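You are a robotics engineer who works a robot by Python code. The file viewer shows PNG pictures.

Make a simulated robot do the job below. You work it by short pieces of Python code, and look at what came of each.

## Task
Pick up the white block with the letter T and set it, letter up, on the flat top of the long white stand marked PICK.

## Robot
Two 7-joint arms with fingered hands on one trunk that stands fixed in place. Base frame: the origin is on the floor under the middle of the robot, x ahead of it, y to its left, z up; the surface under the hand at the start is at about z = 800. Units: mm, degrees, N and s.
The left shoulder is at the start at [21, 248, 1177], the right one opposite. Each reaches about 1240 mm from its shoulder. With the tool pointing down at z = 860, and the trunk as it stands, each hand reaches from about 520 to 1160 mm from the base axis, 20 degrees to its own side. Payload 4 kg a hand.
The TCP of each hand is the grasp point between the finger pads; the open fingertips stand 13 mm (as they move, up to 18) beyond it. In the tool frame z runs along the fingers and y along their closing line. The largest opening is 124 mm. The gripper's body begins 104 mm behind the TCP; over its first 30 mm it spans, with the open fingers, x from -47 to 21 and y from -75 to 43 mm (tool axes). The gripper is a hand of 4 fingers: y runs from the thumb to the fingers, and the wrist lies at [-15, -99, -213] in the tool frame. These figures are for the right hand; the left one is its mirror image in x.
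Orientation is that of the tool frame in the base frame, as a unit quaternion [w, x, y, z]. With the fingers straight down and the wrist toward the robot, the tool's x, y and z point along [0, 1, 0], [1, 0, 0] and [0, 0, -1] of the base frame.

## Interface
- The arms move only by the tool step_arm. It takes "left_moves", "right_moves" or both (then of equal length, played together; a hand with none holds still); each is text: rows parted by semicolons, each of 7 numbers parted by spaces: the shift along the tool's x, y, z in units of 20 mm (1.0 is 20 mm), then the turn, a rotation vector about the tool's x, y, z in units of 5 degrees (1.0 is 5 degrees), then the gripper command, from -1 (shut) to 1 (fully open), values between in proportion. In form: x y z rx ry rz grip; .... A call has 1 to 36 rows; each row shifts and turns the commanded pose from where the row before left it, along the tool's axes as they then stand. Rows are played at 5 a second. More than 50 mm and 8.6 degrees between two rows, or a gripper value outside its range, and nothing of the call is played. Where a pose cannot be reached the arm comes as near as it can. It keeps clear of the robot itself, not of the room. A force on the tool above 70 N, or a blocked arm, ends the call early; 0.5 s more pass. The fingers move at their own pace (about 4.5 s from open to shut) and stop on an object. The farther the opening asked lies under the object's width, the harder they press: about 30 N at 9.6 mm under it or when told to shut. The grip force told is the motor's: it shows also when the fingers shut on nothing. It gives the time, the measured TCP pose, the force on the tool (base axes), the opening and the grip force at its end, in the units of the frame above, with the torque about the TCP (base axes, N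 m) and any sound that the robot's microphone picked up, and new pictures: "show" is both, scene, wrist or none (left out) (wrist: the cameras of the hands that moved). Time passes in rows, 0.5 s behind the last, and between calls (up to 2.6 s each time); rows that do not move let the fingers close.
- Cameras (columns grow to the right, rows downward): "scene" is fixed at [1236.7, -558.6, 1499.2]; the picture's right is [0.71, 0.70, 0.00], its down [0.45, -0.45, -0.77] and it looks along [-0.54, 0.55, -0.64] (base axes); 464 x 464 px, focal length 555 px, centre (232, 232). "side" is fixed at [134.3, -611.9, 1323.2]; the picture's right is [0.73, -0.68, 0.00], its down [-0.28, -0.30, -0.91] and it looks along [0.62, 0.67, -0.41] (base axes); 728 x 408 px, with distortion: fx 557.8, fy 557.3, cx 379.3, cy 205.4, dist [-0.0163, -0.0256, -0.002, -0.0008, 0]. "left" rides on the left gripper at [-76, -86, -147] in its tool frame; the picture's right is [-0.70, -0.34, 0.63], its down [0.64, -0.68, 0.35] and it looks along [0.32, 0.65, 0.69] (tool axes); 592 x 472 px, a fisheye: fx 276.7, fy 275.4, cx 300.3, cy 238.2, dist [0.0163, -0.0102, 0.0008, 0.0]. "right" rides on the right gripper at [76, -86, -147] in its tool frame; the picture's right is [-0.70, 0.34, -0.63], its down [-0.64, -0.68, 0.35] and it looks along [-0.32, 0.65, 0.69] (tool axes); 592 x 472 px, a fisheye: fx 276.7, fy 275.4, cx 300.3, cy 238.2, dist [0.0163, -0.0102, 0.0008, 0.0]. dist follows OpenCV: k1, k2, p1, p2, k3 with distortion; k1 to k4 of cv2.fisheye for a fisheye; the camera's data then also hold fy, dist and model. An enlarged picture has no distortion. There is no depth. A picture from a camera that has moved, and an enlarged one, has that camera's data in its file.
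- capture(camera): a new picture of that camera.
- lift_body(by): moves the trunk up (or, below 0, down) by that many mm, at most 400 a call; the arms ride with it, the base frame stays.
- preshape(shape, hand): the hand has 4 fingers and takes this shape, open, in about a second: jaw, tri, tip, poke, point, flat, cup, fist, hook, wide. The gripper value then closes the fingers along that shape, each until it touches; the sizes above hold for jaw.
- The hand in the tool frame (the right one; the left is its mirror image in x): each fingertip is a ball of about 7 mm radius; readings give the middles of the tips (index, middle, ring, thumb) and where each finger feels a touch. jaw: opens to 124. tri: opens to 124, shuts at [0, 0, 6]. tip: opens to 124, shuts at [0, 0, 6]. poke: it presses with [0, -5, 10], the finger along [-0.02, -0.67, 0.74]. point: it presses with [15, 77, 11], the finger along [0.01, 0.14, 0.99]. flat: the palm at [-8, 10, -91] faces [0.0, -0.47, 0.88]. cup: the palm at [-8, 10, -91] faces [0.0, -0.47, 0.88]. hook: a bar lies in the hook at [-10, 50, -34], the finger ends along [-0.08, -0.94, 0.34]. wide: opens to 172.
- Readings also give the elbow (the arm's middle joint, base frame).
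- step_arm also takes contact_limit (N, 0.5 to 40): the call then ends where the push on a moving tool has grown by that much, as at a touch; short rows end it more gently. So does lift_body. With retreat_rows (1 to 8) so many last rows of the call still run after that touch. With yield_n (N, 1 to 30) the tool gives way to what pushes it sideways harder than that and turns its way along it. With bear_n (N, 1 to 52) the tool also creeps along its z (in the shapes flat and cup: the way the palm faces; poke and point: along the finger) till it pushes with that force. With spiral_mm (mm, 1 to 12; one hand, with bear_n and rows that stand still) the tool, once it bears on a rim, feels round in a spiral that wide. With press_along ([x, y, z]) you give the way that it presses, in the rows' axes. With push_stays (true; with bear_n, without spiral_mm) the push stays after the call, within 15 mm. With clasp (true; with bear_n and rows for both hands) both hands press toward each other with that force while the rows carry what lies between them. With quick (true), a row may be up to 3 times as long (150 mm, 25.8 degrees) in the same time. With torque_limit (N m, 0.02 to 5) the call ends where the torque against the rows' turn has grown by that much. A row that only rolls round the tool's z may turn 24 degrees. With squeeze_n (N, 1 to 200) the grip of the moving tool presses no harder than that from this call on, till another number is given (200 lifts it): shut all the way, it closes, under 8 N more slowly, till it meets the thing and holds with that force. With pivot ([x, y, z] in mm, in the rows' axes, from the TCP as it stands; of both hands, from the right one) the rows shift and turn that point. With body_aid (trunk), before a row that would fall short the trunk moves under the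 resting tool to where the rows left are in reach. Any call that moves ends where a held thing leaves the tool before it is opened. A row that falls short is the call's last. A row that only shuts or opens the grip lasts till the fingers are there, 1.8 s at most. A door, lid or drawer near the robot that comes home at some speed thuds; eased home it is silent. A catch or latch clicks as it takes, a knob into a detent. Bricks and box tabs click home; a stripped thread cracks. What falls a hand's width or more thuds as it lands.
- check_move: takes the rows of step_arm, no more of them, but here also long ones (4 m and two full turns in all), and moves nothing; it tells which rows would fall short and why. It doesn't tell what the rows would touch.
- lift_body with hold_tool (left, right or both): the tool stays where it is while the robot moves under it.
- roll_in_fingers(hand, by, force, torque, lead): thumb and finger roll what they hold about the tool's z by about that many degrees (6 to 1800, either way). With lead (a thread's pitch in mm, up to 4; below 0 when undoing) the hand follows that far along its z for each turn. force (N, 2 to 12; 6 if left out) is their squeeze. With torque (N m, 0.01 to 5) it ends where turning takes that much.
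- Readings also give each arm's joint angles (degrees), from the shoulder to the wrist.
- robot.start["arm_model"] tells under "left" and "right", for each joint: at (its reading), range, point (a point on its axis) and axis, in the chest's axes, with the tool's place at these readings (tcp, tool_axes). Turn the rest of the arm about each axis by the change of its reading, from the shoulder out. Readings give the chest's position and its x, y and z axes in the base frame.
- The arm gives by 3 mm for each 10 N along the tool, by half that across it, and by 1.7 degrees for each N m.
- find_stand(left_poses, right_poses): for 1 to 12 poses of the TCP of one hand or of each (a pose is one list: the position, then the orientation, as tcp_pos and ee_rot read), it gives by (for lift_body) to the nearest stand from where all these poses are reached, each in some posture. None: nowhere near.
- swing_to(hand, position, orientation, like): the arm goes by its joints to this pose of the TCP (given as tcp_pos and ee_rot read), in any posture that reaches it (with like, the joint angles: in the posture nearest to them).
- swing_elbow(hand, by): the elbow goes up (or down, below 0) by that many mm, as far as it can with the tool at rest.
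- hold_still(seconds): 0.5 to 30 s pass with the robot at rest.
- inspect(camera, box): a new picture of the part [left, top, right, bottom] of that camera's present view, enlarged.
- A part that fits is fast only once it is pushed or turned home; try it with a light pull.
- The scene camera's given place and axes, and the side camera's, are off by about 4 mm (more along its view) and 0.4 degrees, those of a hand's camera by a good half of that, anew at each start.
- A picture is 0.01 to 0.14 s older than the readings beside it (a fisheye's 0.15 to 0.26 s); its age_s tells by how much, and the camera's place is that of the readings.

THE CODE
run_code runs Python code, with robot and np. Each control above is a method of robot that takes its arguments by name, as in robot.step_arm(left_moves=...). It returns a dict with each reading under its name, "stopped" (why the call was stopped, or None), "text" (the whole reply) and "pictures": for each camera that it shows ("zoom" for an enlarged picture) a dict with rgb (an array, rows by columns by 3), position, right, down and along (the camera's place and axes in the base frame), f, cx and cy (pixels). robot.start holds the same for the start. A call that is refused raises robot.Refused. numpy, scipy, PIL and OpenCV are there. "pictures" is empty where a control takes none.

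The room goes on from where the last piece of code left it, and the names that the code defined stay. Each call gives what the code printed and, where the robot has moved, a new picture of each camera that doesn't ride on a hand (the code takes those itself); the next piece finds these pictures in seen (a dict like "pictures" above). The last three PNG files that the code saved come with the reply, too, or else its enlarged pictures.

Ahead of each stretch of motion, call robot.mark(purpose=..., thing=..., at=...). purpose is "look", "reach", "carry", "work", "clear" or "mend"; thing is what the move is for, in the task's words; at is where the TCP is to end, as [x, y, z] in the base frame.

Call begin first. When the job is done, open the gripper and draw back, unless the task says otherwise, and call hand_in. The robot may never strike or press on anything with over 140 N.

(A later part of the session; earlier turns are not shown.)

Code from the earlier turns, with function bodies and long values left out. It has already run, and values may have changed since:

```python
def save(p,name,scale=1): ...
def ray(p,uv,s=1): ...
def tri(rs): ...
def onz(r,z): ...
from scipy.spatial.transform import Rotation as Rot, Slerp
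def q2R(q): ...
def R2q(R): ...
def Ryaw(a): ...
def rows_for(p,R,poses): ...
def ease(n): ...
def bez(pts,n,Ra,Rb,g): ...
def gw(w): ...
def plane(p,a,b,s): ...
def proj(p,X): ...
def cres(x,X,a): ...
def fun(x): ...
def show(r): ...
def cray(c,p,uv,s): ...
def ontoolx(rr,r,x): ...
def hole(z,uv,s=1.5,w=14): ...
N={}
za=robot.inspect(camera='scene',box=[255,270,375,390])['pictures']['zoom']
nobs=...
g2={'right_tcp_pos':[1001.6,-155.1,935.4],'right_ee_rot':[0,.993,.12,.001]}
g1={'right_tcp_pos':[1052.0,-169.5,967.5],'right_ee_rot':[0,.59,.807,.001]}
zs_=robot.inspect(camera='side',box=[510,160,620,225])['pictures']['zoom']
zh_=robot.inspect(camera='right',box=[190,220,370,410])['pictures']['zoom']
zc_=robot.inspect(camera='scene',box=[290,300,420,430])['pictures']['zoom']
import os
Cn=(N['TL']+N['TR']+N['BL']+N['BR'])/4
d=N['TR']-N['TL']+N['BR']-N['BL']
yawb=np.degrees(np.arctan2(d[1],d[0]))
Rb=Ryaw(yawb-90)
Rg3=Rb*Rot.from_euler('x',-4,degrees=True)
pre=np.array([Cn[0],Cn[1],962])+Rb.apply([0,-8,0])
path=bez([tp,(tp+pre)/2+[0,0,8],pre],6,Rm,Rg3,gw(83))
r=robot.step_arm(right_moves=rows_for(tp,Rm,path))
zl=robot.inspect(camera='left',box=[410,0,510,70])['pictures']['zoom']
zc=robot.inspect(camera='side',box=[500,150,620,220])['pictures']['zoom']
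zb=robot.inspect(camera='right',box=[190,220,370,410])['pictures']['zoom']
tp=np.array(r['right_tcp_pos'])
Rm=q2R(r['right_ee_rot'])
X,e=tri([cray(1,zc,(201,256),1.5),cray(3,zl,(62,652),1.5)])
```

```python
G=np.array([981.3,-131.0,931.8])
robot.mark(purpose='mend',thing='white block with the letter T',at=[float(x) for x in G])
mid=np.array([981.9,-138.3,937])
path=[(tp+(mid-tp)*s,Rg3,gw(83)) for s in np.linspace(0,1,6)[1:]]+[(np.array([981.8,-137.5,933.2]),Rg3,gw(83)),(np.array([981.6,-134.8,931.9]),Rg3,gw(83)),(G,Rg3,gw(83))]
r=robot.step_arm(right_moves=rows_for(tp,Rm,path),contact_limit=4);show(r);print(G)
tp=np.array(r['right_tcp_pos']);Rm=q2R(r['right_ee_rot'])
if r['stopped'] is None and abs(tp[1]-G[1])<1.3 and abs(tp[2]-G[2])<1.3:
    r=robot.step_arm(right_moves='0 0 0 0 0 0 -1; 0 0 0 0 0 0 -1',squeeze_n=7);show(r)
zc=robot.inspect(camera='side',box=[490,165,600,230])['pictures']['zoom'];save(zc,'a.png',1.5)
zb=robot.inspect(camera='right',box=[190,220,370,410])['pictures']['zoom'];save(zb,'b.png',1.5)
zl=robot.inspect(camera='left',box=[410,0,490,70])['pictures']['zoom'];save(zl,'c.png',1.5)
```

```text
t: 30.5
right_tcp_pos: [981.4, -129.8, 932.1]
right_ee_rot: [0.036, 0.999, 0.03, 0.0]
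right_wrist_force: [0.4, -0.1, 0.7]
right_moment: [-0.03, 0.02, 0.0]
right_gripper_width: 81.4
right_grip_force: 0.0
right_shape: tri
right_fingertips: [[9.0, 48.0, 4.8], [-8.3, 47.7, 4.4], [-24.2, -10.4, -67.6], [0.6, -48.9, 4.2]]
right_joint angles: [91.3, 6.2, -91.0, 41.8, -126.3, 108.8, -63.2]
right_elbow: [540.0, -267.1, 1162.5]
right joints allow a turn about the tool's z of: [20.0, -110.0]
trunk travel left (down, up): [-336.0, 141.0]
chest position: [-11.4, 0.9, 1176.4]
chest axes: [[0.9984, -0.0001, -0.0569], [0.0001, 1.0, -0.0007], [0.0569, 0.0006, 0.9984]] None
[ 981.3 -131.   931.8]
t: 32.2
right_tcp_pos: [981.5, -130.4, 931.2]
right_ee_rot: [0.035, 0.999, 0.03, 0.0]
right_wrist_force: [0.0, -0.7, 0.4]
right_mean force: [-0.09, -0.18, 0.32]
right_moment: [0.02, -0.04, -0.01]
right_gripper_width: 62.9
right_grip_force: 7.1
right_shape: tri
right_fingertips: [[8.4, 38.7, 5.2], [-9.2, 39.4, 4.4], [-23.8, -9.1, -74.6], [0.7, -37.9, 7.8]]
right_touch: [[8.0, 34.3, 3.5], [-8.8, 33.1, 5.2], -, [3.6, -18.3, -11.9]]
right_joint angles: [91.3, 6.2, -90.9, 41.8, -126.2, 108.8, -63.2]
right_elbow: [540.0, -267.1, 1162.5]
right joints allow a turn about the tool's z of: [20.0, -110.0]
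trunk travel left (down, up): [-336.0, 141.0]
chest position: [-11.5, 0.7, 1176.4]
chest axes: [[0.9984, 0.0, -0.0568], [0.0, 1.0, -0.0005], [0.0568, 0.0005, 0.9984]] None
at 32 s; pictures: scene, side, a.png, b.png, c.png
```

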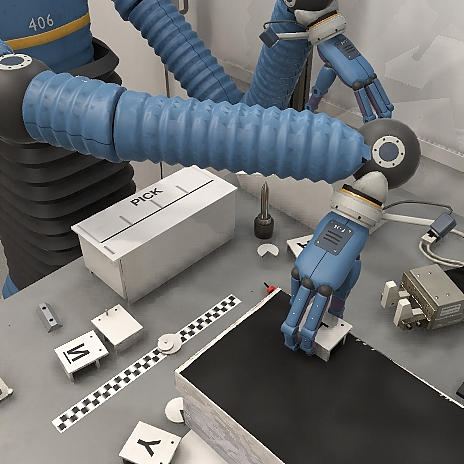

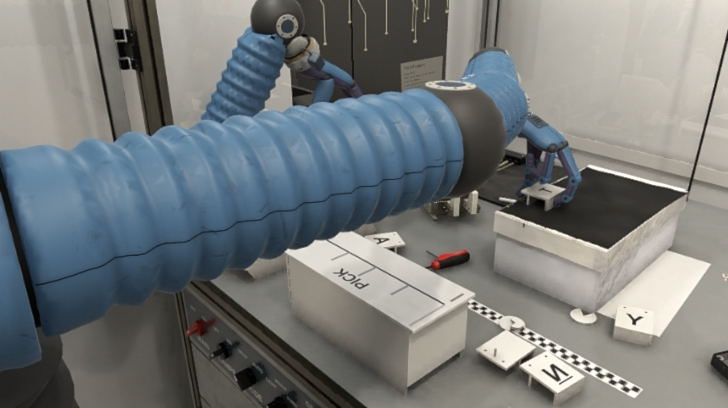

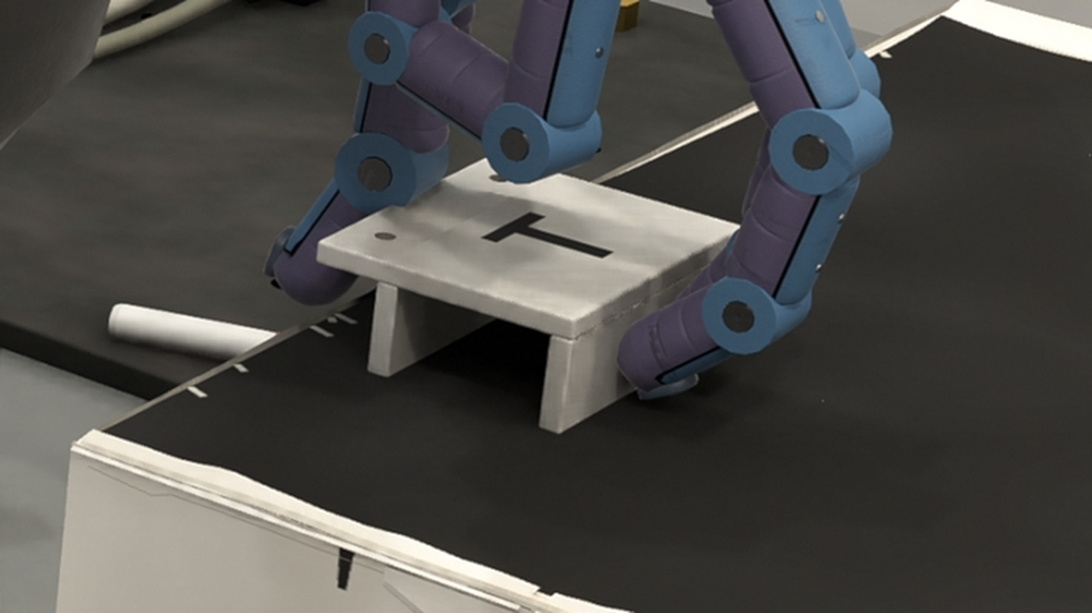

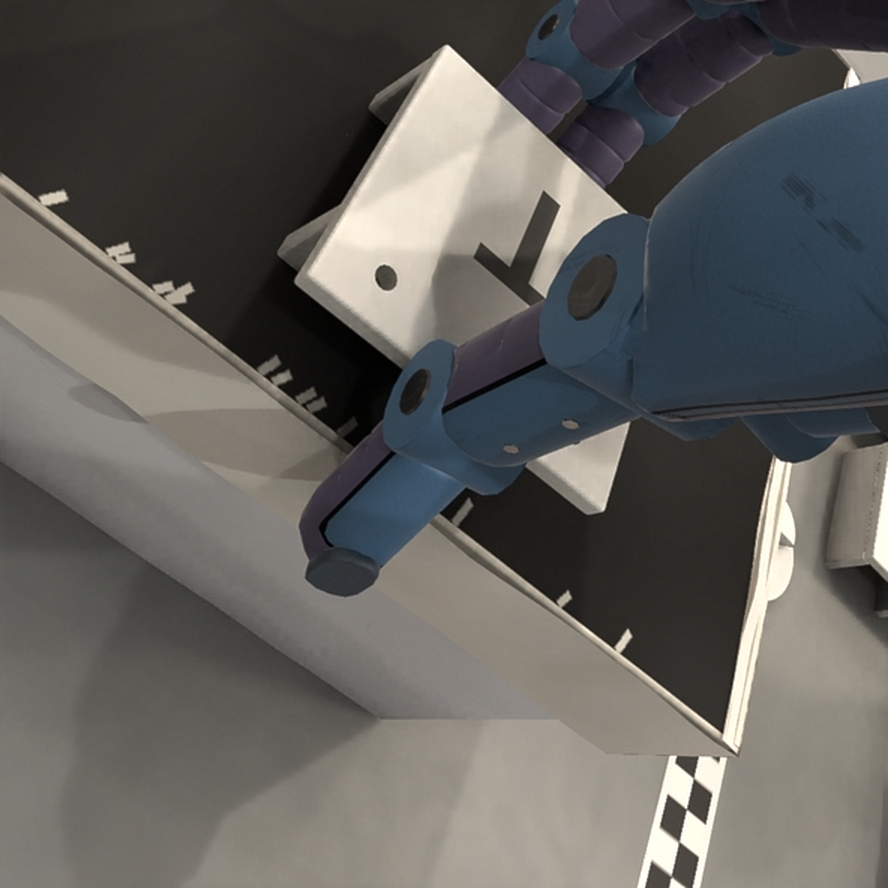

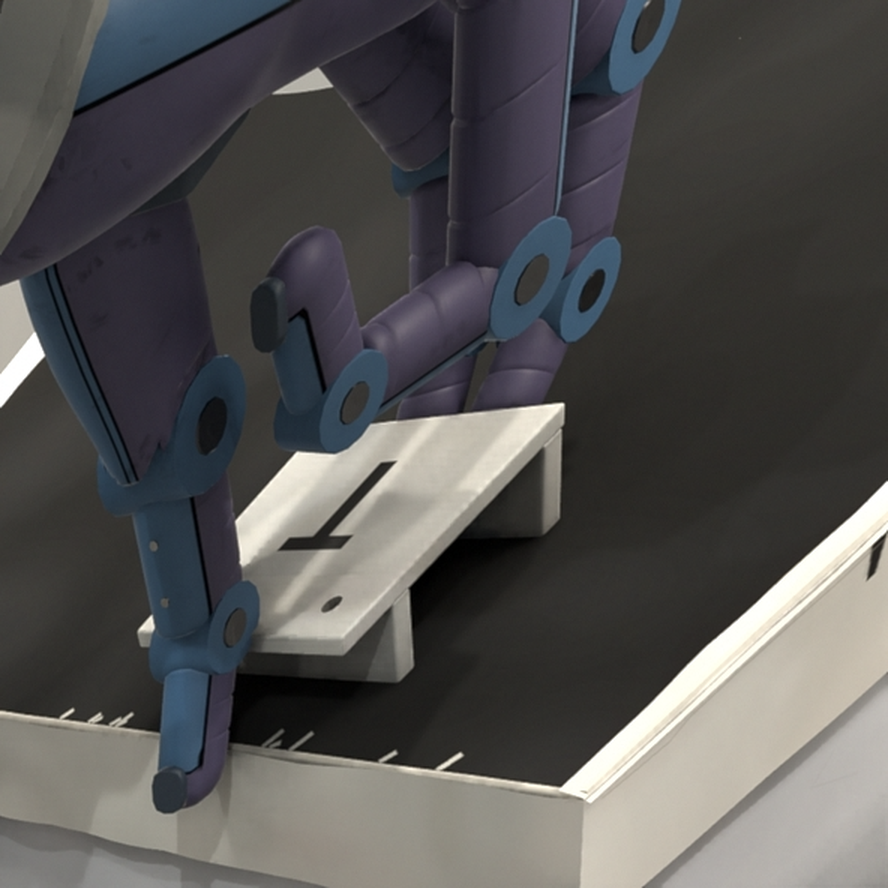

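```python
robot.mark(purpose='carry',thing='white block with the letter T',at=[601.,-100.,927.])
tp=np.array(r['right_tcp_pos']);Rm=q2R(r['right_ee_rot']);grasp_z=tp[2];g3=r
path=[(tp+np.array([0,0,5.5*s]),Rm,-1) for s in (0.25,0.65,1)]
r=robot.step_arm(right_moves=rows_for(tp,Rm,path));show(r)
zc2=robot.inspect(camera='side',box=[490,165,600,230])['pictures']['zoom'];save(zc2,'a.png',1.5)
zb2=robot.inspect(camera='right',box=[190,220,370,410])['pictures']['zoom'];save(zb2,'b.png',1.5)
zl2=robot.inspect(camera='left',box=[410,0,490,70])['pictures']['zoom'];save(zl2,'c.png',1.5)
print(hole(zb,(386,277)),hole(zb2,(386,277)))
```

```text
t: 33.2
right_tcp_pos: [982.5, -130.7, 937.6]
right_ee_rot: [0.035, 0.999, 0.03, 0.0]
right_wrist_force: [0.5, 0.4, 0.1]
right_moment: [0.01, 0.0, -0.01]
right_gripper_width: 61.6
right_grip_force: 7.2
right_shape: tri
right_fingertips: [[7.5, 37.6, 5.2], [-9.2, 37.8, 5.1], [-25.4, -6.1, -80.2], [-0.5, -37.2, 6.5]]
right_touch: [[8.7, 32.5, 3.6], [-8.9, 31.6, 4.7], -, [1.8, -20.9, -9.7]]
right_joint angles: [91.6, 6.2, -90.9, 41.8, -126.1, 109.0, -63.4]
right_elbow: [540.9, -266.6, 1162.9]
right joints allow a turn about the tool's z of: [20.0, -110.0]
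trunk travel left (down, up): [-336.0, 141.0]
chest position: [-11.4, 0.8, 1176.4]
chest axes: [[0.9984, 0.0, -0.0569], [0.0, 1.0, -0.0006], [0.0569, 0.0006, 0.9984]] None
(np.float64(256.92), np.float64(184.77), 207) (np.float64(249.9), np.float64(191.11), 199)
at 33 s; pictures: scene, side, a.png, b.png, c.png
```

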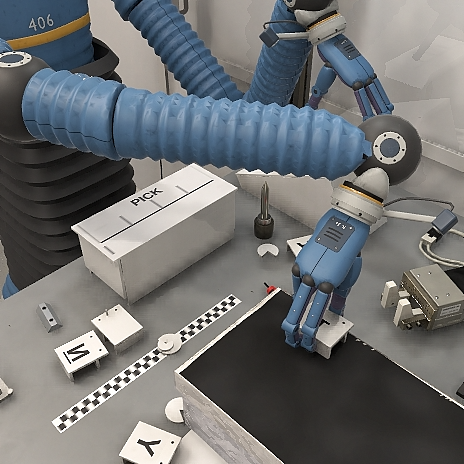

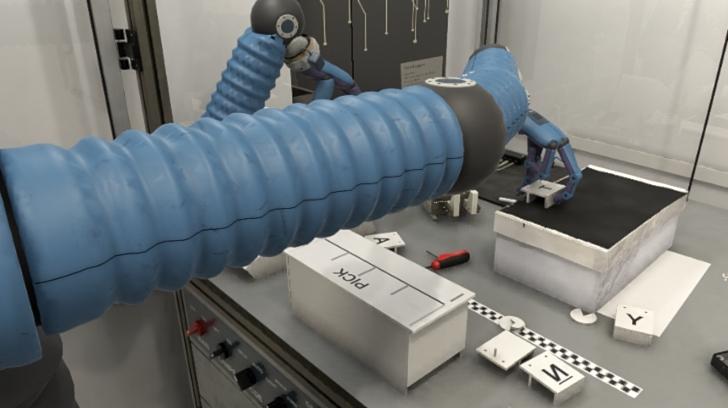

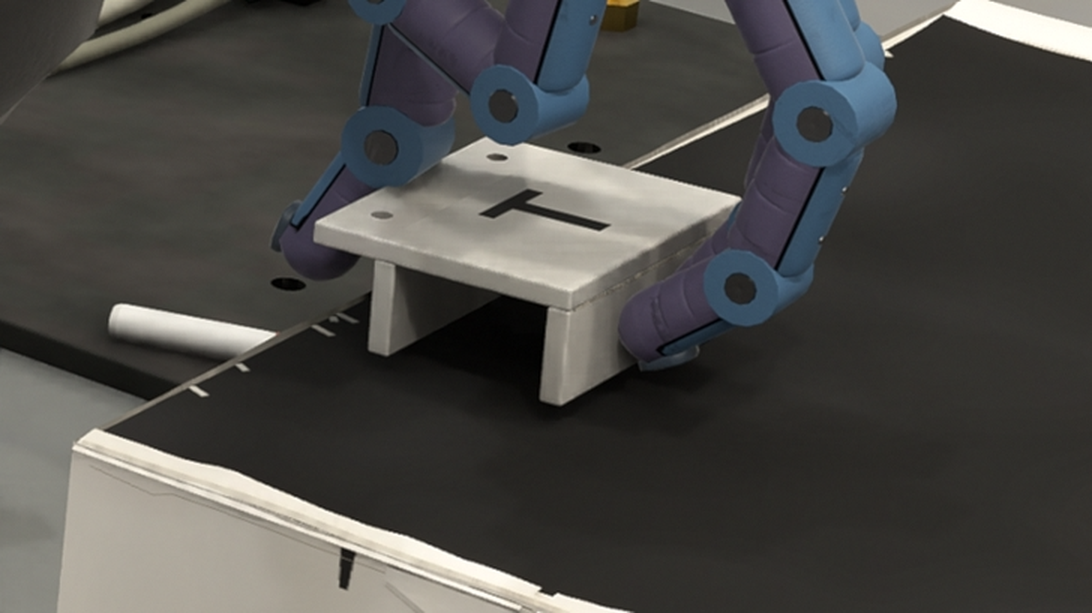

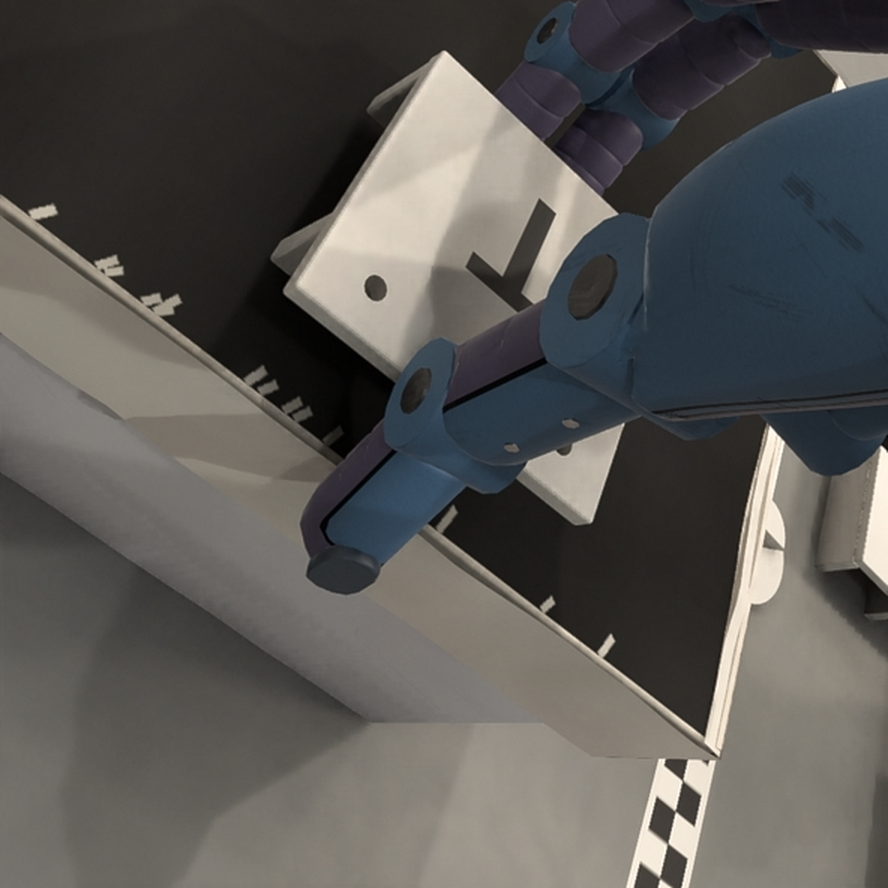

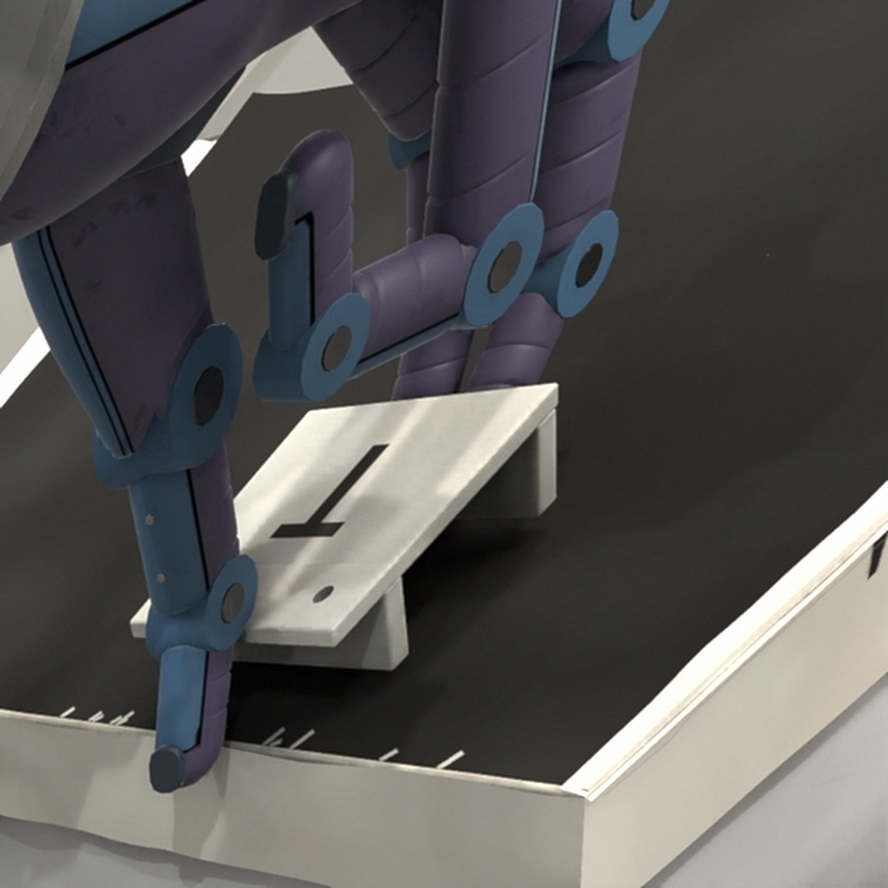

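```python
r=robot.hold_still(seconds=0.7);show(r)
zb3=robot.inspect(camera='right',box=[190,220,370,410])['pictures']['zoom']
print(hole(zb2,(375,287)),hole(zb3,(375,287)))
zc2=robot.inspect(camera='side',box=[490,165,600,230])['pictures']['zoom'];save(zc2,'a.png',1.5)
```

```text
t: 33.9
right_tcp_pos: [982.5, -130.8, 937.5]
right_ee_rot: [0.035, 0.999, 0.03, 0.0]
right_wrist_force: [0.0, 0.2, 0.3]
right_mean force: [0.29, 0.35, -0.29]
right_moment: [-0.01, -0.03, -0.02]
right_gripper_width: 61.6
right_grip_force: 6.8
right_shape: tri
right_fingertips: [[7.5, 37.6, 5.2], [-9.2, 37.8, 5.1], [-25.4, -6.1, -80.2], [-0.5, -37.2, 6.5]]
right_touch: [[8.3, 32.4, 4.1], [-8.5, 31.5, 5.4], -, [2.5, -21.0, -10.3]]
right_joint angles: [91.6, 6.2, -90.9, 41.8, -126.1, 109.0, -63.4]
right_elbow: [540.9, -266.6, 1162.9]
trunk travel left (down, up): [-336.0, 141.0]
chest position: [-11.4, 0.8, 1176.4]
chest axes: [[0.9984, 0.0, -0.0569], [0.0, 1.0, -0.0006], [0.0569, 0.0006, 0.9984]] None
(np.float64(249.94), np.float64(191.65), 213) (np.float64(249.97), np.float64(191.64), 214)
at 34 s; pictures: scene, side, a.png
```

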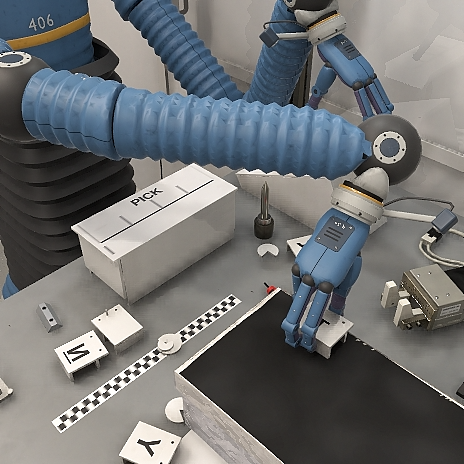

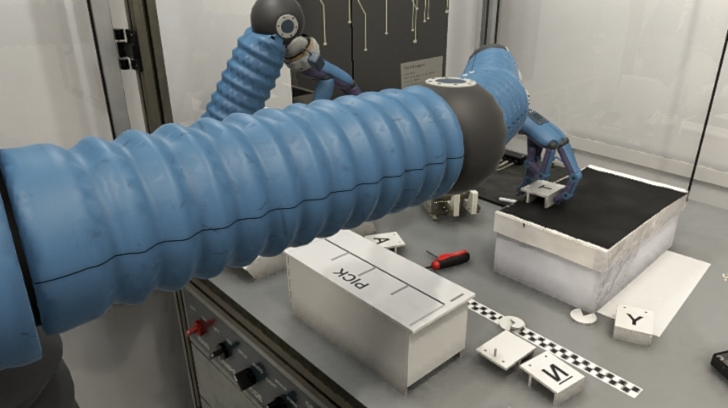

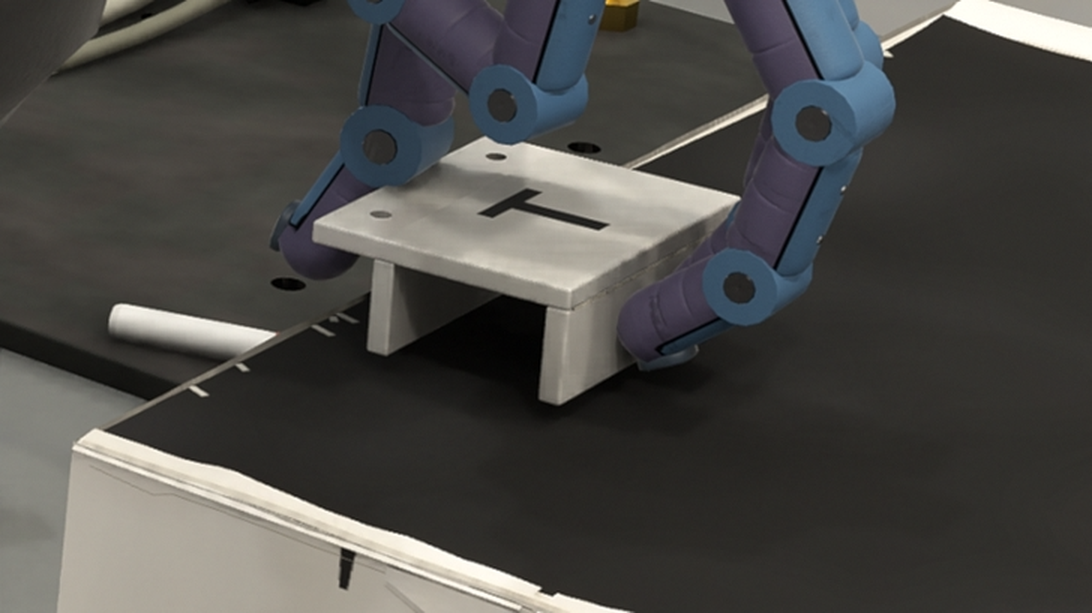

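```python
robot.mark(purpose='carry',thing='white block with the letter T',at=[600.,-150.,928.])
tp=np.array(r['right_tcp_pos']);Rm=q2R(r['right_ee_rot'])
e=np.array([940.,-163,948])
path=bez([tp,tp+[0,0,12],tp+[-8,-28,11],e],9,Rm,Rm,-1)
r=robot.step_arm(right_moves=rows_for(tp,Rm,path));show(r)
zb4=robot.inspect(camera='right',box=[190,220,370,410])['pictures']['zoom'];save(zb4,'b.png',1.5)
print(hole(zb3,(375,287)),hole(zb4,(375,287)))
```

```text
t: 36.2
right_tcp_pos: [938.6, -163.9, 947.7]
right_ee_rot: [0.035, 0.999, 0.029, 0.002]
right_wrist_force: [-0.4, 0.1, -1.2]
right_moment: [0.03, -0.01, 0.01]
right_gripper_width: 61.6
right_grip_force: 7.3
right_shape: tri
right_fingertips: [[7.5, 37.6, 5.2], [-9.2, 37.8, 5.1], [-25.4, -6.1, -80.2], [-0.5, -37.2, 6.5]]
right_touch: [[8.3, 32.7, 3.9], [-8.8, 31.4, 5.6], -, [2.4, -20.8, -10.0]]
right_joint angles: [94.6, 15.0, -96.6, 57.8, -118.5, 110.6, -55.8]
right_elbow: [531.5, -348.9, 1195.8]
right joints allow a turn about the tool's z of: [50.0, -120.0]
trunk travel left (down, up): [-336.0, 141.0]
chest position: [-13.4, -1.5, 1179.7]
chest axes: [[0.9985, -0.0001, -0.054], [0.0001, 1.0, -0.0001], [0.054, 0.0001, 0.9985]] None
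(np.float64(249.97), np.float64(191.64), 214) (np.float64(249.97), np.float64(191.64), 212)
at 36 s; pictures: scene, side, b.png
```

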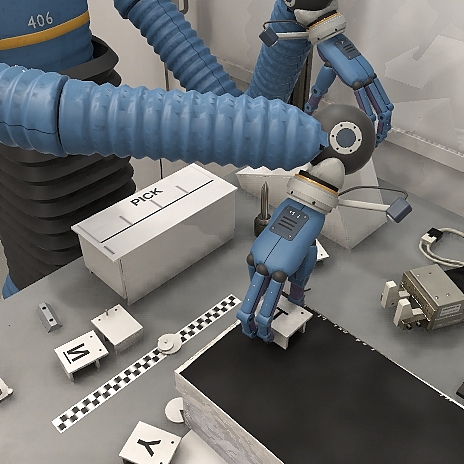

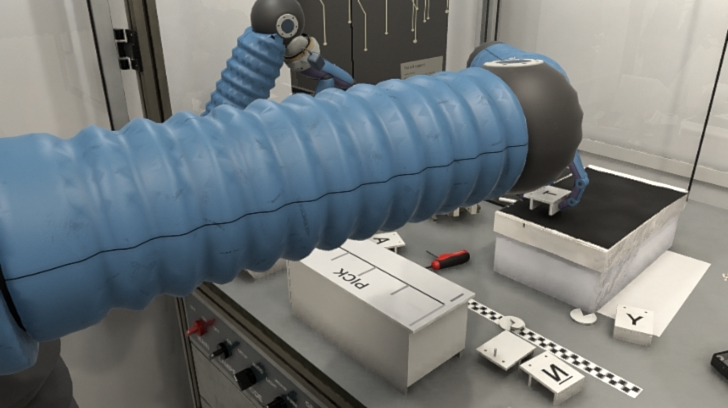

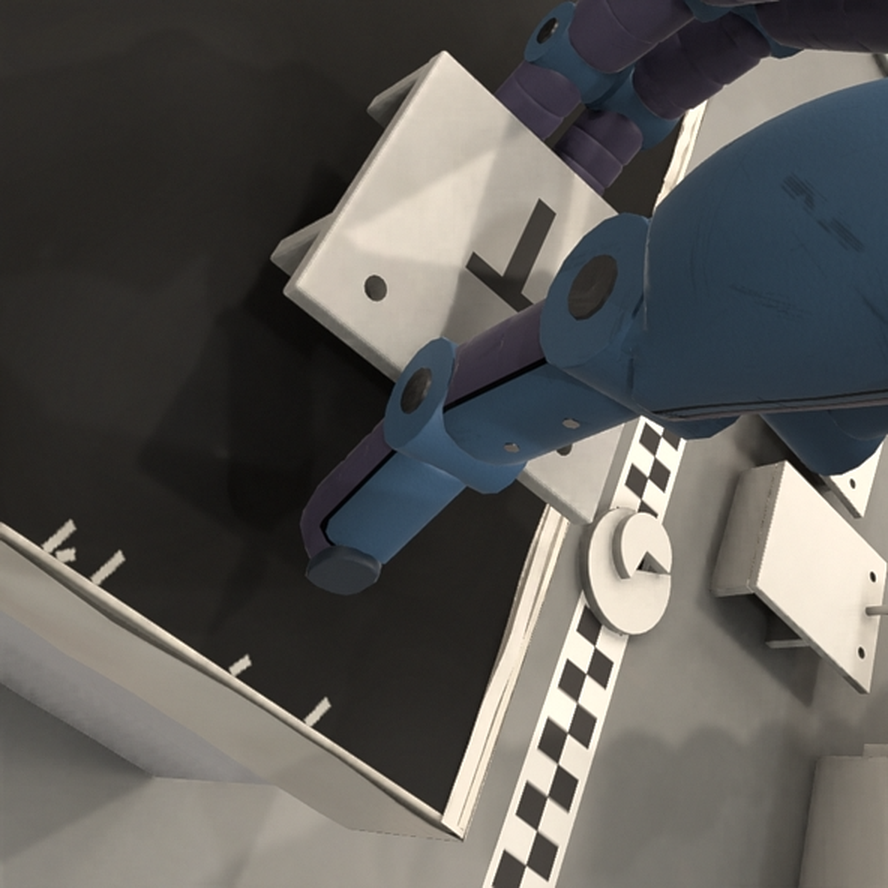

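```python
gh={'right_tcp_pos':[982.5,-130.8,937.5],'right_ee_rot':[0.035,0.999,0.03,0.0]}
F={k:ontoolx(cray(1,zc2,uv,1.5),gh,x) for k,uv,x in [('inner',(368,351),-31.5),('wall',(558,405),-31.5),('TL',(314,223),-32),('BL',(571,291),-32),('nail',(645,371),-9),('thumbC',(315,244),0)]}
print(F)
tp=np.array(r['right_tcp_pos']);Rm=q2R(r['right_ee_rot'])
for t in (-4,-1.5,0,1,2,3):
    R=Ryaw(-90)*Rot.from_euler('x',t,degrees=True)
    print(t,{k:round(float(R.apply(v)[2]),1) for k,v in F.items()},'thumb',round(R.apply([-.5,-37.2,6.5])[2]-8,1),'finger',round(R.apply([0,37.7,5.2])[2]-7,1))
Rp=Ryaw(-90)*Rot.from_euler('x',1,degrees=True);above=np.array([600.,-140,940])
path=bez([tp,tp+[-80,5,10],above+[45,-3,30],above],20,Rm,Rp,-1)
print(robot.check_move(right_moves=rows_for(tp,Rm,path+[(above-[0,0,14],Rp,-1),(above+[0,0,40],Rp,-1),(above+[10,-70,120],Rp,-1)]))['text'])
```

```text
{'inner': array([-31.5,  -9.3,  13.3]), 'wall': array([-31.5,  30. ,  15.1]), 'TL': array([-32. , -21.7, -10.1]), 'BL': array([-32. ,  31.4,  -7.9]), 'nail': array([-9. , 35.7, 14.1]), 'thumbC': array([  0. , -39.3,   7.2])}
-4 {'inner': -13.9, 'wall': -13.0, 'TL': 8.5, 'BL': 10.0, 'nail': -11.5, 'thumbC': -10.0} thumb -17.1 finger -9.6
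-1.5 {'inner': -13.5, 'wall': -14.3, 'TL': 9.5, 'BL': 8.7, 'nail': -13.1, 'thumbC': -8.3} thumb -15.5 finger -11.2
0 {'inner': -13.3, 'wall': -15.1, 'TL': 10.1, 'BL': 7.9, 'nail': -14.1, 'thumbC': -7.2} thumb -14.5 finger -12.2
1 {'inner': -13.1, 'wall': -15.6, 'TL': 10.4, 'BL': 7.3, 'nail': -14.7, 'thumbC': -6.5} thumb -13.8 finger -12.9
2 {'inner': -13.0, 'wall': -16.1, 'TL': 10.8, 'BL': 6.8, 'nail': -15.3, 'thumbC': -5.9} thumb -13.2 finger -13.5
3 {'inner': -12.8, 'wall': -16.6, 'TL': 11.2, 'BL': 6.2, 'nail': -15.9, 'thumbC': -5.2} thumb -12.5 finger -14.2
every row is in reach
right fingertips at the last pose, as now bent (base frame): [[618.0, -247.0, 1053.0], [601.0, -248.0, 1053.0], [585.0, -205.0, 1139.0], [610.0, -172.0, 1053.0]]
at 36 s; pictures: scene, side
```

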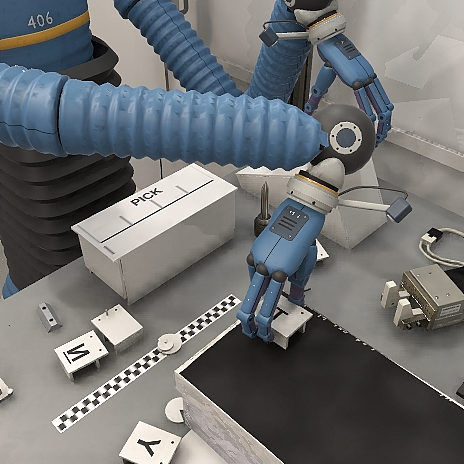

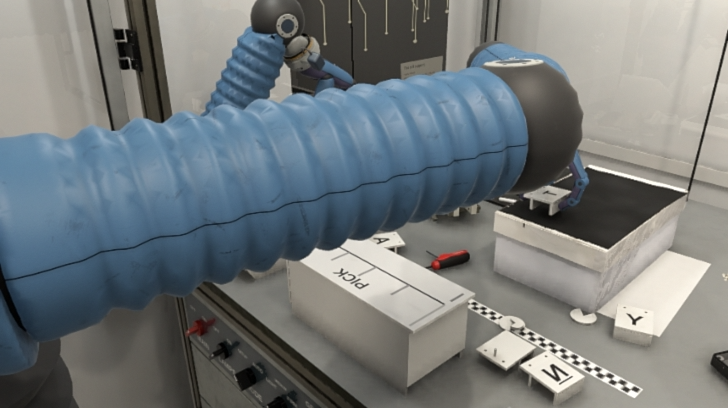

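```python
Rp=Ryaw(-90);above=np.array([600.,-140,941])
robot.mark(purpose='carry',thing='white block with the letter T',at=[600.,-140.,928.5])
path=bez([tp,tp+[-80,5,10],above+[45,-3,30],above],22,Rm,Rp,-1)
r=robot.step_arm(right_moves=rows_for(tp,Rm,path));show(r)
zb5=robot.inspect(camera='right',box=[190,220,370,410])['pictures']['zoom'];save(zb5,'b.png',1.5)
print(hole(zb5,(375,287)))
zc=robot.inspect(camera='side',box=[320,225,460,315])['pictures']['zoom'];save(zc,'a.png',1.5)
zd=robot.inspect(camera='scene',box=[85,140,205,260])['pictures']['zoom'];save(zd,'c.png',2)
```

```text
t: 41.7
right_tcp_pos: [600.0, -139.4, 940.6]
right_ee_rot: [-0.001, 1.0, 0.001, 0.0]
right_wrist_force: [0.3, 1.0, 0.3]
right_moment: [0.05, -0.02, -0.01]
right_gripper_width: 61.3
right_grip_force: 7.3
right_shape: tri
right_fingertips: [[8.6, 37.7, 4.4], [-9.2, 37.8, 5.1], [-25.4, -6.1, -80.2], [-0.5, -37.2, 6.5]]
right_touch: [[9.3, 33.1, 4.5], [-9.2, 32.8, 5.0], -, [1.9, -21.0, -9.7]]
right_joint angles: [115.0, 28.9, -118.1, 115.4, -85.4, 103.3, -10.0]
right_elbow: [463.4, -471.7, 1339.9]
right joints allow a turn about the tool's z of: [200.0, -150.0]
trunk travel left (down, up): [-336.0, 141.0]
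chest position: [-14.0, 0.4, 1178.6]
chest axes: [[0.9985, 0.0, -0.0548], [0.0, 1.0, 0.0005], [0.0548, -0.0005, 0.9985]] None
(np.float64(248.56), np.float64(192.4), 206)
at 42 s; pictures: scene, side, b.png, a.png, c.png
```

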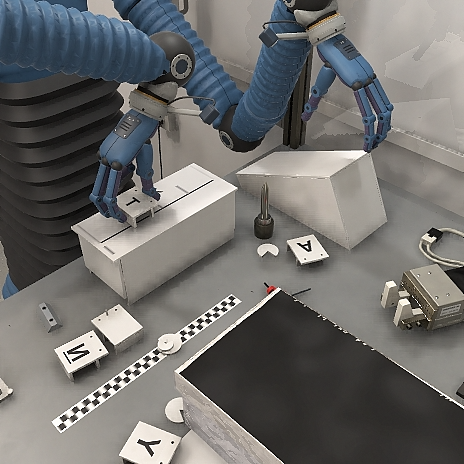

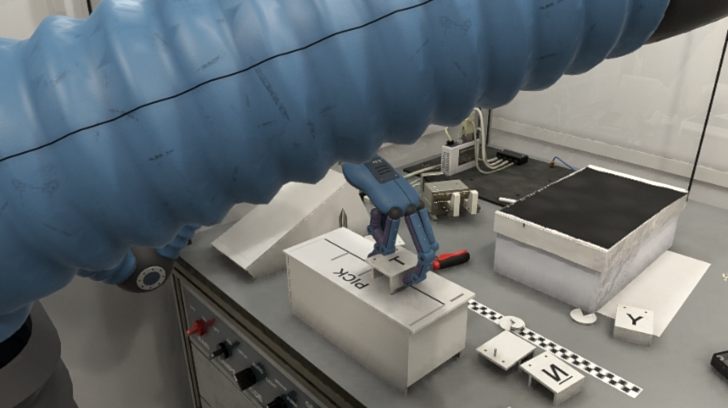

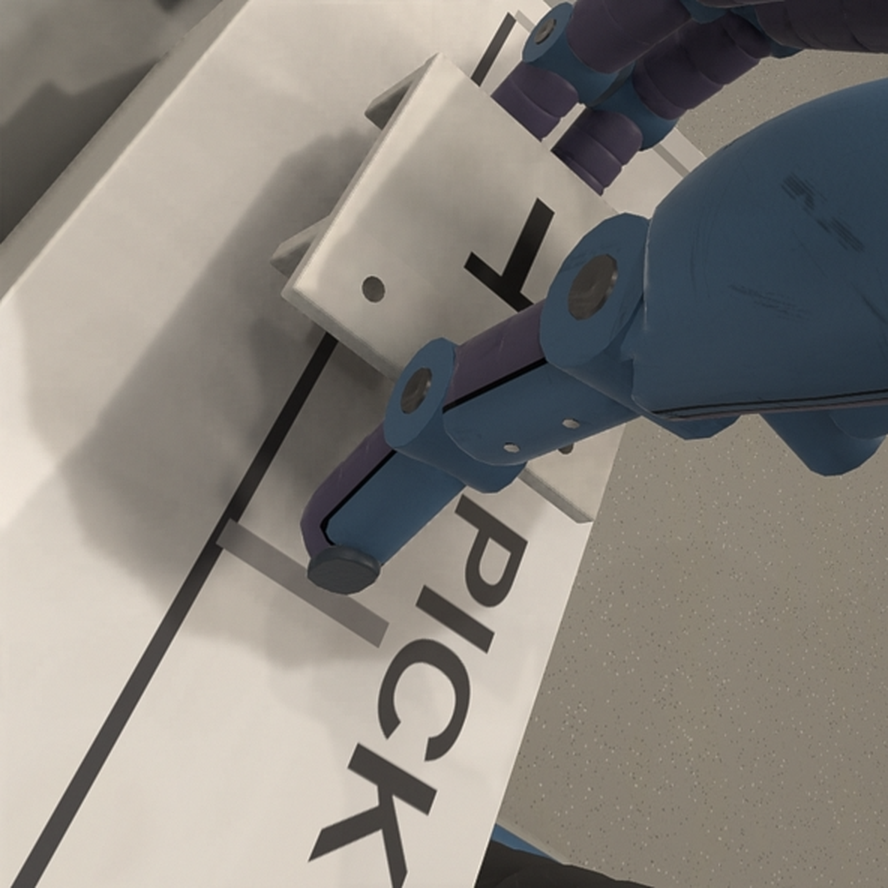

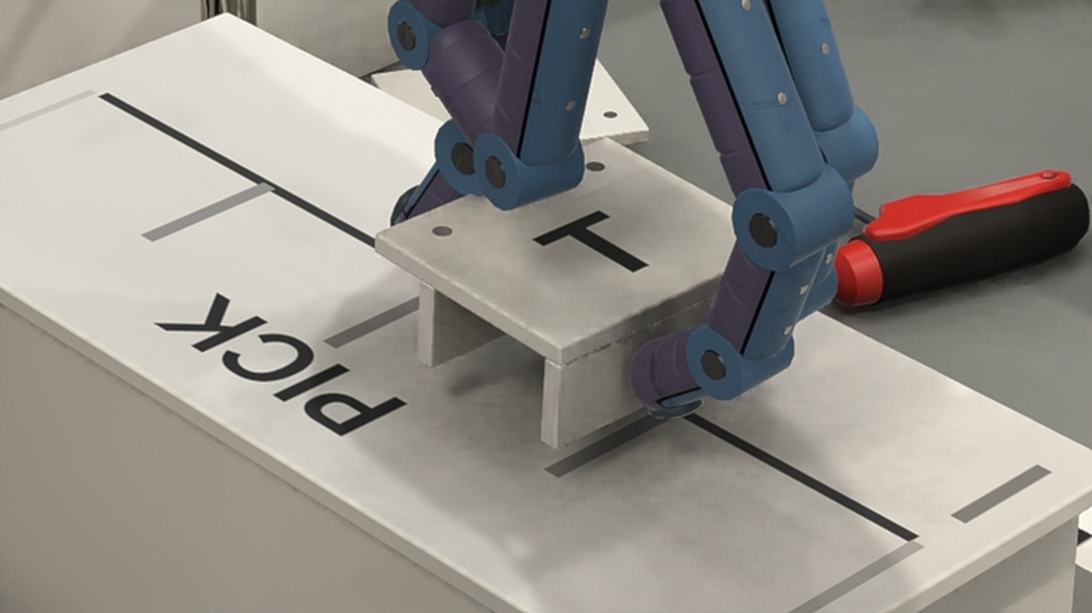

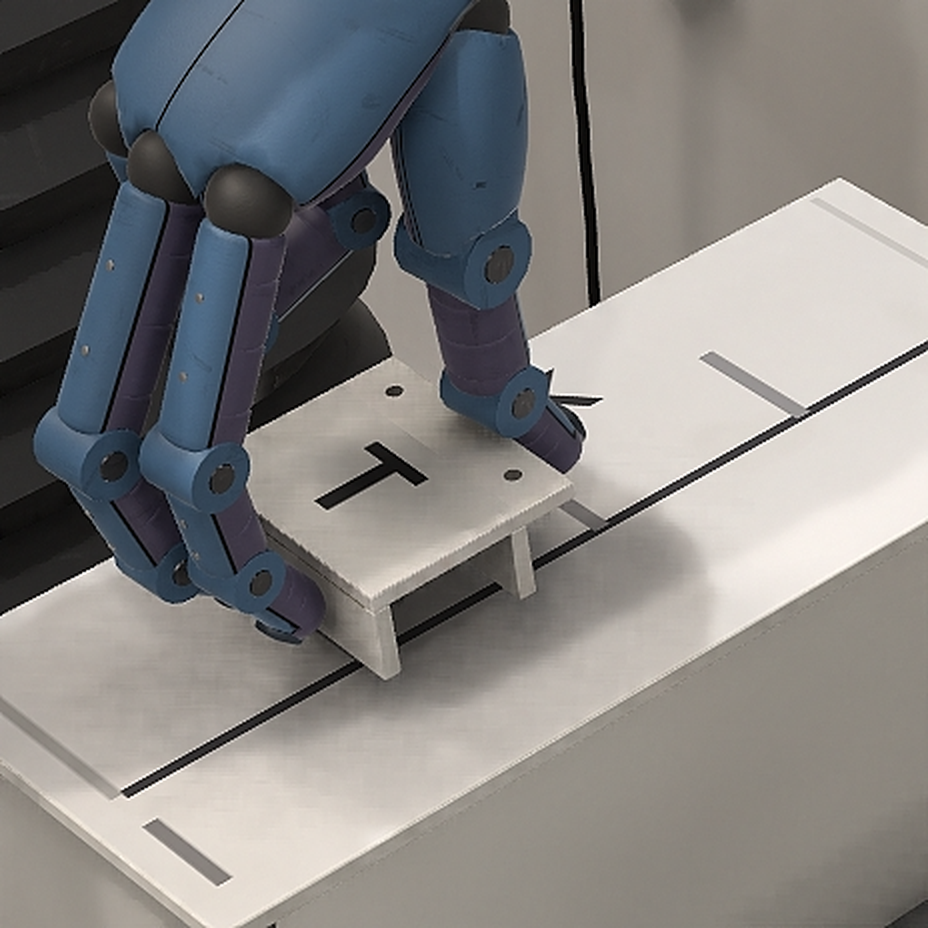

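```python
tp=np.array(r['right_tcp_pos']);Rm=q2R(r['right_ee_rot'])
path=[(np.array([tp[0],tp[1],z]),Rm,-1) for z in (937.5,934,931.7,930.3,929.2,928.2,927.2,926.2)]
r=robot.step_arm(right_moves=rows_for(tp,Rm,path),contact_limit=2.5);show(r)
zc=robot.inspect(camera='side',box=[320,225,460,315])['pictures']['zoom'];save(zc,'a.png',1.5)
zd=robot.inspect(camera='scene',box=[85,150,205,270])['pictures']['zoom'];save(zd,'c.png',2)
```

```text
t: 44.0
right_tcp_pos: [599.7, -138.4, 928.7]
right_ee_rot: [0.0, 1.0, 0.001, 0.0]
right_wrist_force: [0.9, -1.1, 0.5]
right_moment: [-0.01, -0.04, 0.02]
right_gripper_width: 61.3
right_grip_force: 6.8
right_shape: tri
right_fingertips: [[8.6, 37.7, 4.4], [-9.2, 37.8, 5.1], [-25.4, -6.1, -80.2], [-0.5, -37.2, 6.5]]
right_touch: [[9.5, 33.3, 5.3], [-9.1, 31.6, 5.2], -, [2.0, -21.2, -9.5]]
right_joint angles: [114.1, 28.7, -118.5, 115.4, -86.3, 102.9, -9.5]
right_elbow: [465.0, -469.7, 1333.0]
right joints allow a turn about the tool's z of: [200.0, -140.0]
trunk travel left (down, up): [-337.0, 141.0]
chest position: [-14.1, 0.4, 1178.6]
chest axes: [[0.9985, 0.0, -0.0547], [0.0, 1.0, 0.0004], [0.0547, -0.0004, 0.9985]]
stopped in row 8 (right hand): the force on the tool changed by as much as was asked; the commanded pose now lies on the row's line, as far along as the tool got stopped in row 8 (right hand): the force on the tool changed by as much as was asked; the commanded pose now lies on the row's line, as far along as the tool got
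at 44 s; pictures: scene, side, a.png, c.png
```

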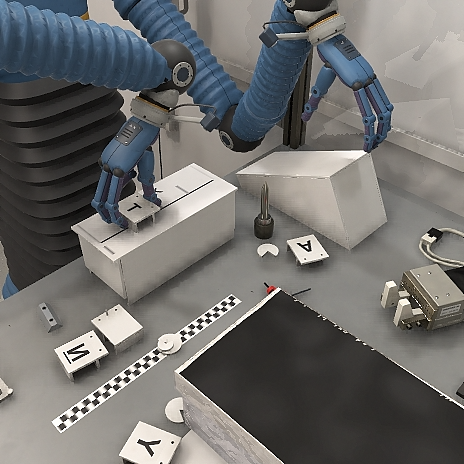

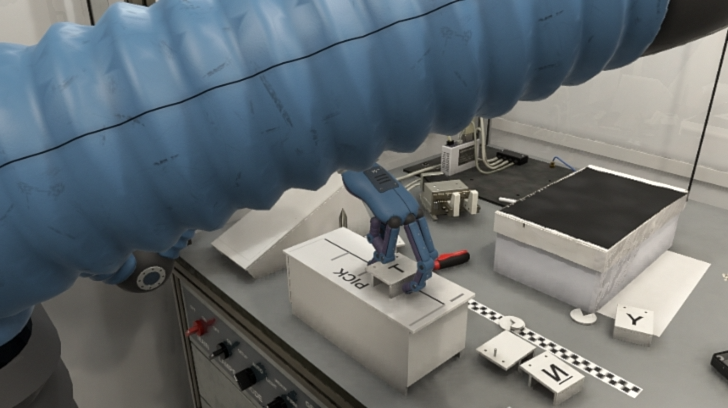

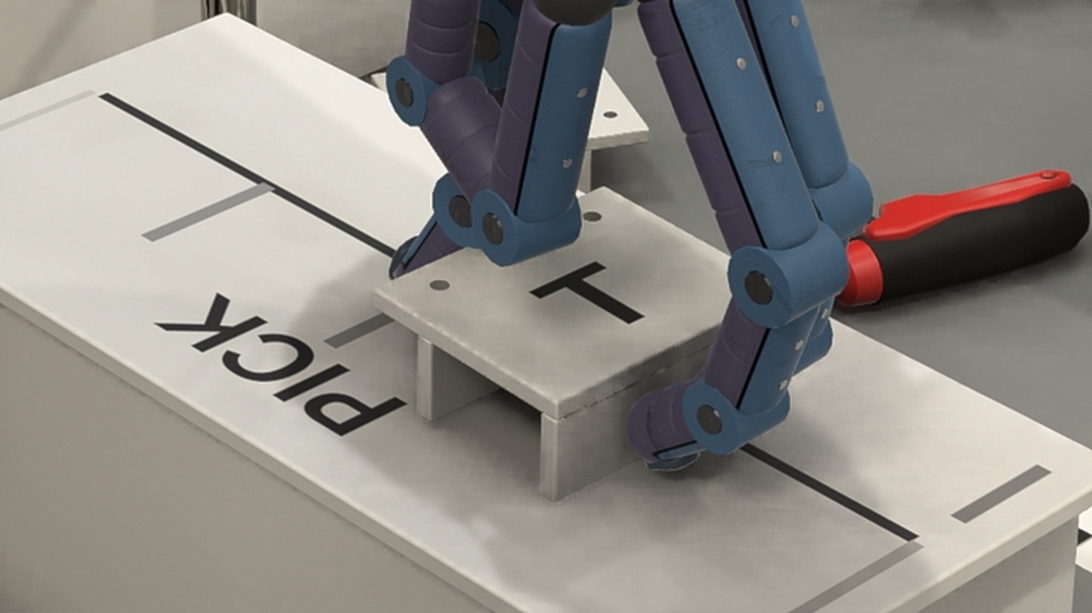

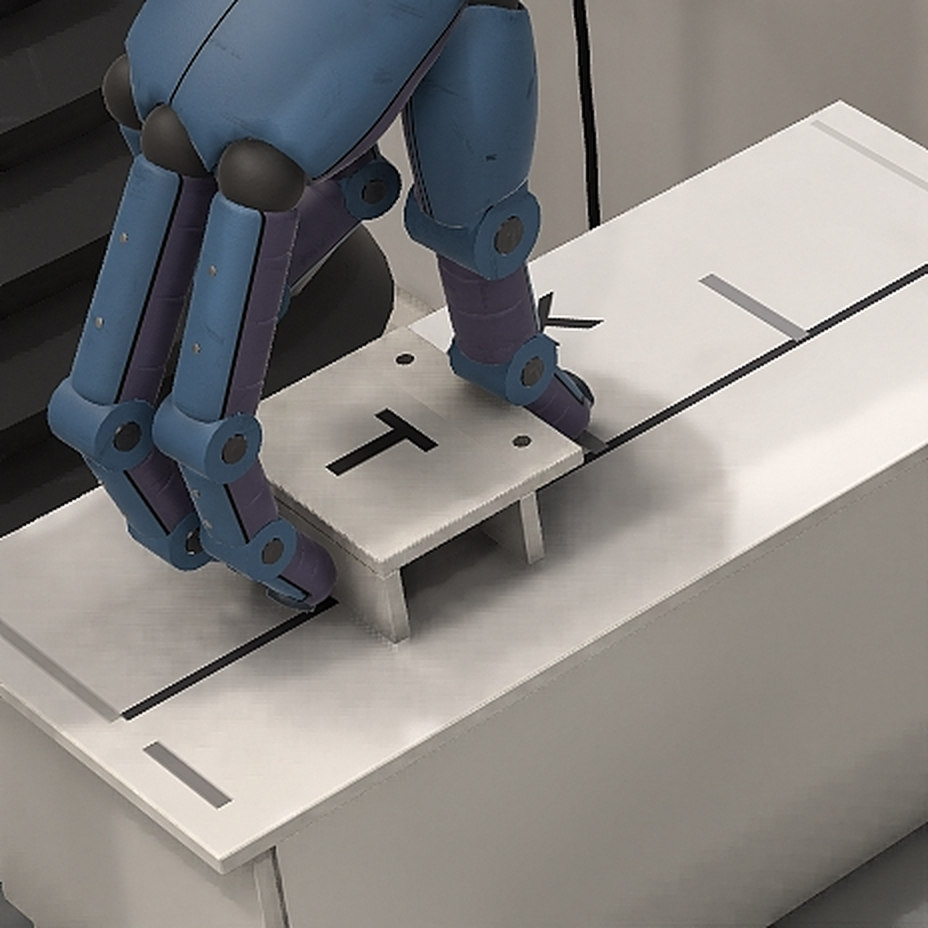

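```python
tp=np.array(r['right_tcp_pos']);Rm=q2R(r['right_ee_rot'])
end=np.array([605.,-200,1050])
robot.mark(purpose='clear',thing='white block with the letter T',at=[float(x) for x in end])
r=robot.step_arm(right_moves='0 0 0 0 0 0 %.3f'%gw(81));show(r)
if r['right_gripper_width']>76 and 'right_touch' not in r['text']:
    tp=np.array(r['right_tcp_pos'])
    path=bez([tp,tp+[0,0,70],tp+[0,0,100],end],11,Rm,Rm,gw(81))
    path=[(p,R,g if p[2]<960 else 1) for p,R,g in path]
    r=robot.step_arm(right_moves=rows_for(tp,Rm,path));show(r)
zc=robot.inspect(camera='side',box=[280,215,490,345])['pictures']['zoom'];save(zc,'a.png',1.5)
zd=robot.inspect(camera='scene',box=[65,130,245,310])['pictures']['zoom'];save(zd,'c.png',2)
```

```text
t: 45.5
right_tcp_pos: [599.7, -138.4, 928.5]
right_ee_rot: [-0.001, 1.0, 0.001, 0.0]
right_wrist_force: [-0.4, 0.0, 0.1]
right_mean force: [0.04, -0.1, 0.45]
right_moment: [0.01, 0.0, 0.0]
right_gripper_width: 82.4
right_grip_force: 0.0
right_shape: tri
right_fingertips: [[8.5, 47.5, 5.4], [-8.8, 46.7, 5.1], [-24.5, -10.0, -68.0], [0.2, -48.1, 4.3]]
right_joint angles: [114.0, 28.7, -118.5, 115.4, -86.3, 102.8, -9.5]
right_elbow: [465.9, -469.9, 1335.9]
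right joints allow a turn about the tool's z of: [200.0, -140.0]
trunk travel left (down, up): [-337.0, 141.0]
chest position: [-14.0, 0.4, 1178.6]
chest axes: [[0.9985, 0.0, -0.0548], [0.0, 1.0, 0.0004], [0.0548, -0.0004, 0.9985]] None
t: 48.1
right_tcp_pos: [604.5, -200.2, 1048.0]
right_ee_rot: [-0.001, 1.0, 0.001, 0.0]
right_wrist_force: [0.7, -0.8, -0.5]
right_moment: [-0.01, 0.01, 0.05]
right_gripper_width: 124.0
right_grip_force: 0.1
right_shape: tri
right_fingertips: [[8.6, 70.1, 5.2], [-7.8, 68.3, 5.3], [-24.4, -10.2, -67.1], [0.0, -68.6, 1.6]]
right_joint angles: [127.5, 34.7, -120.9, 116.6, -80.3, 105.1, -19.3]
right_elbow: [397.9, -520.7, 1419.7]
right joints allow a turn about the tool's z of: [210.0, -140.0]
trunk travel left (down, up): [-337.0, 141.0]
chest position: [-13.5, -0.5, 1179.5]
chest axes: [[0.9985, 0.0001, -0.0545], [0.0, 1.0, 0.001], [0.0545, -0.001, 0.9985]] None
at 48 s; pictures: scene, side, a.png, c.png
```

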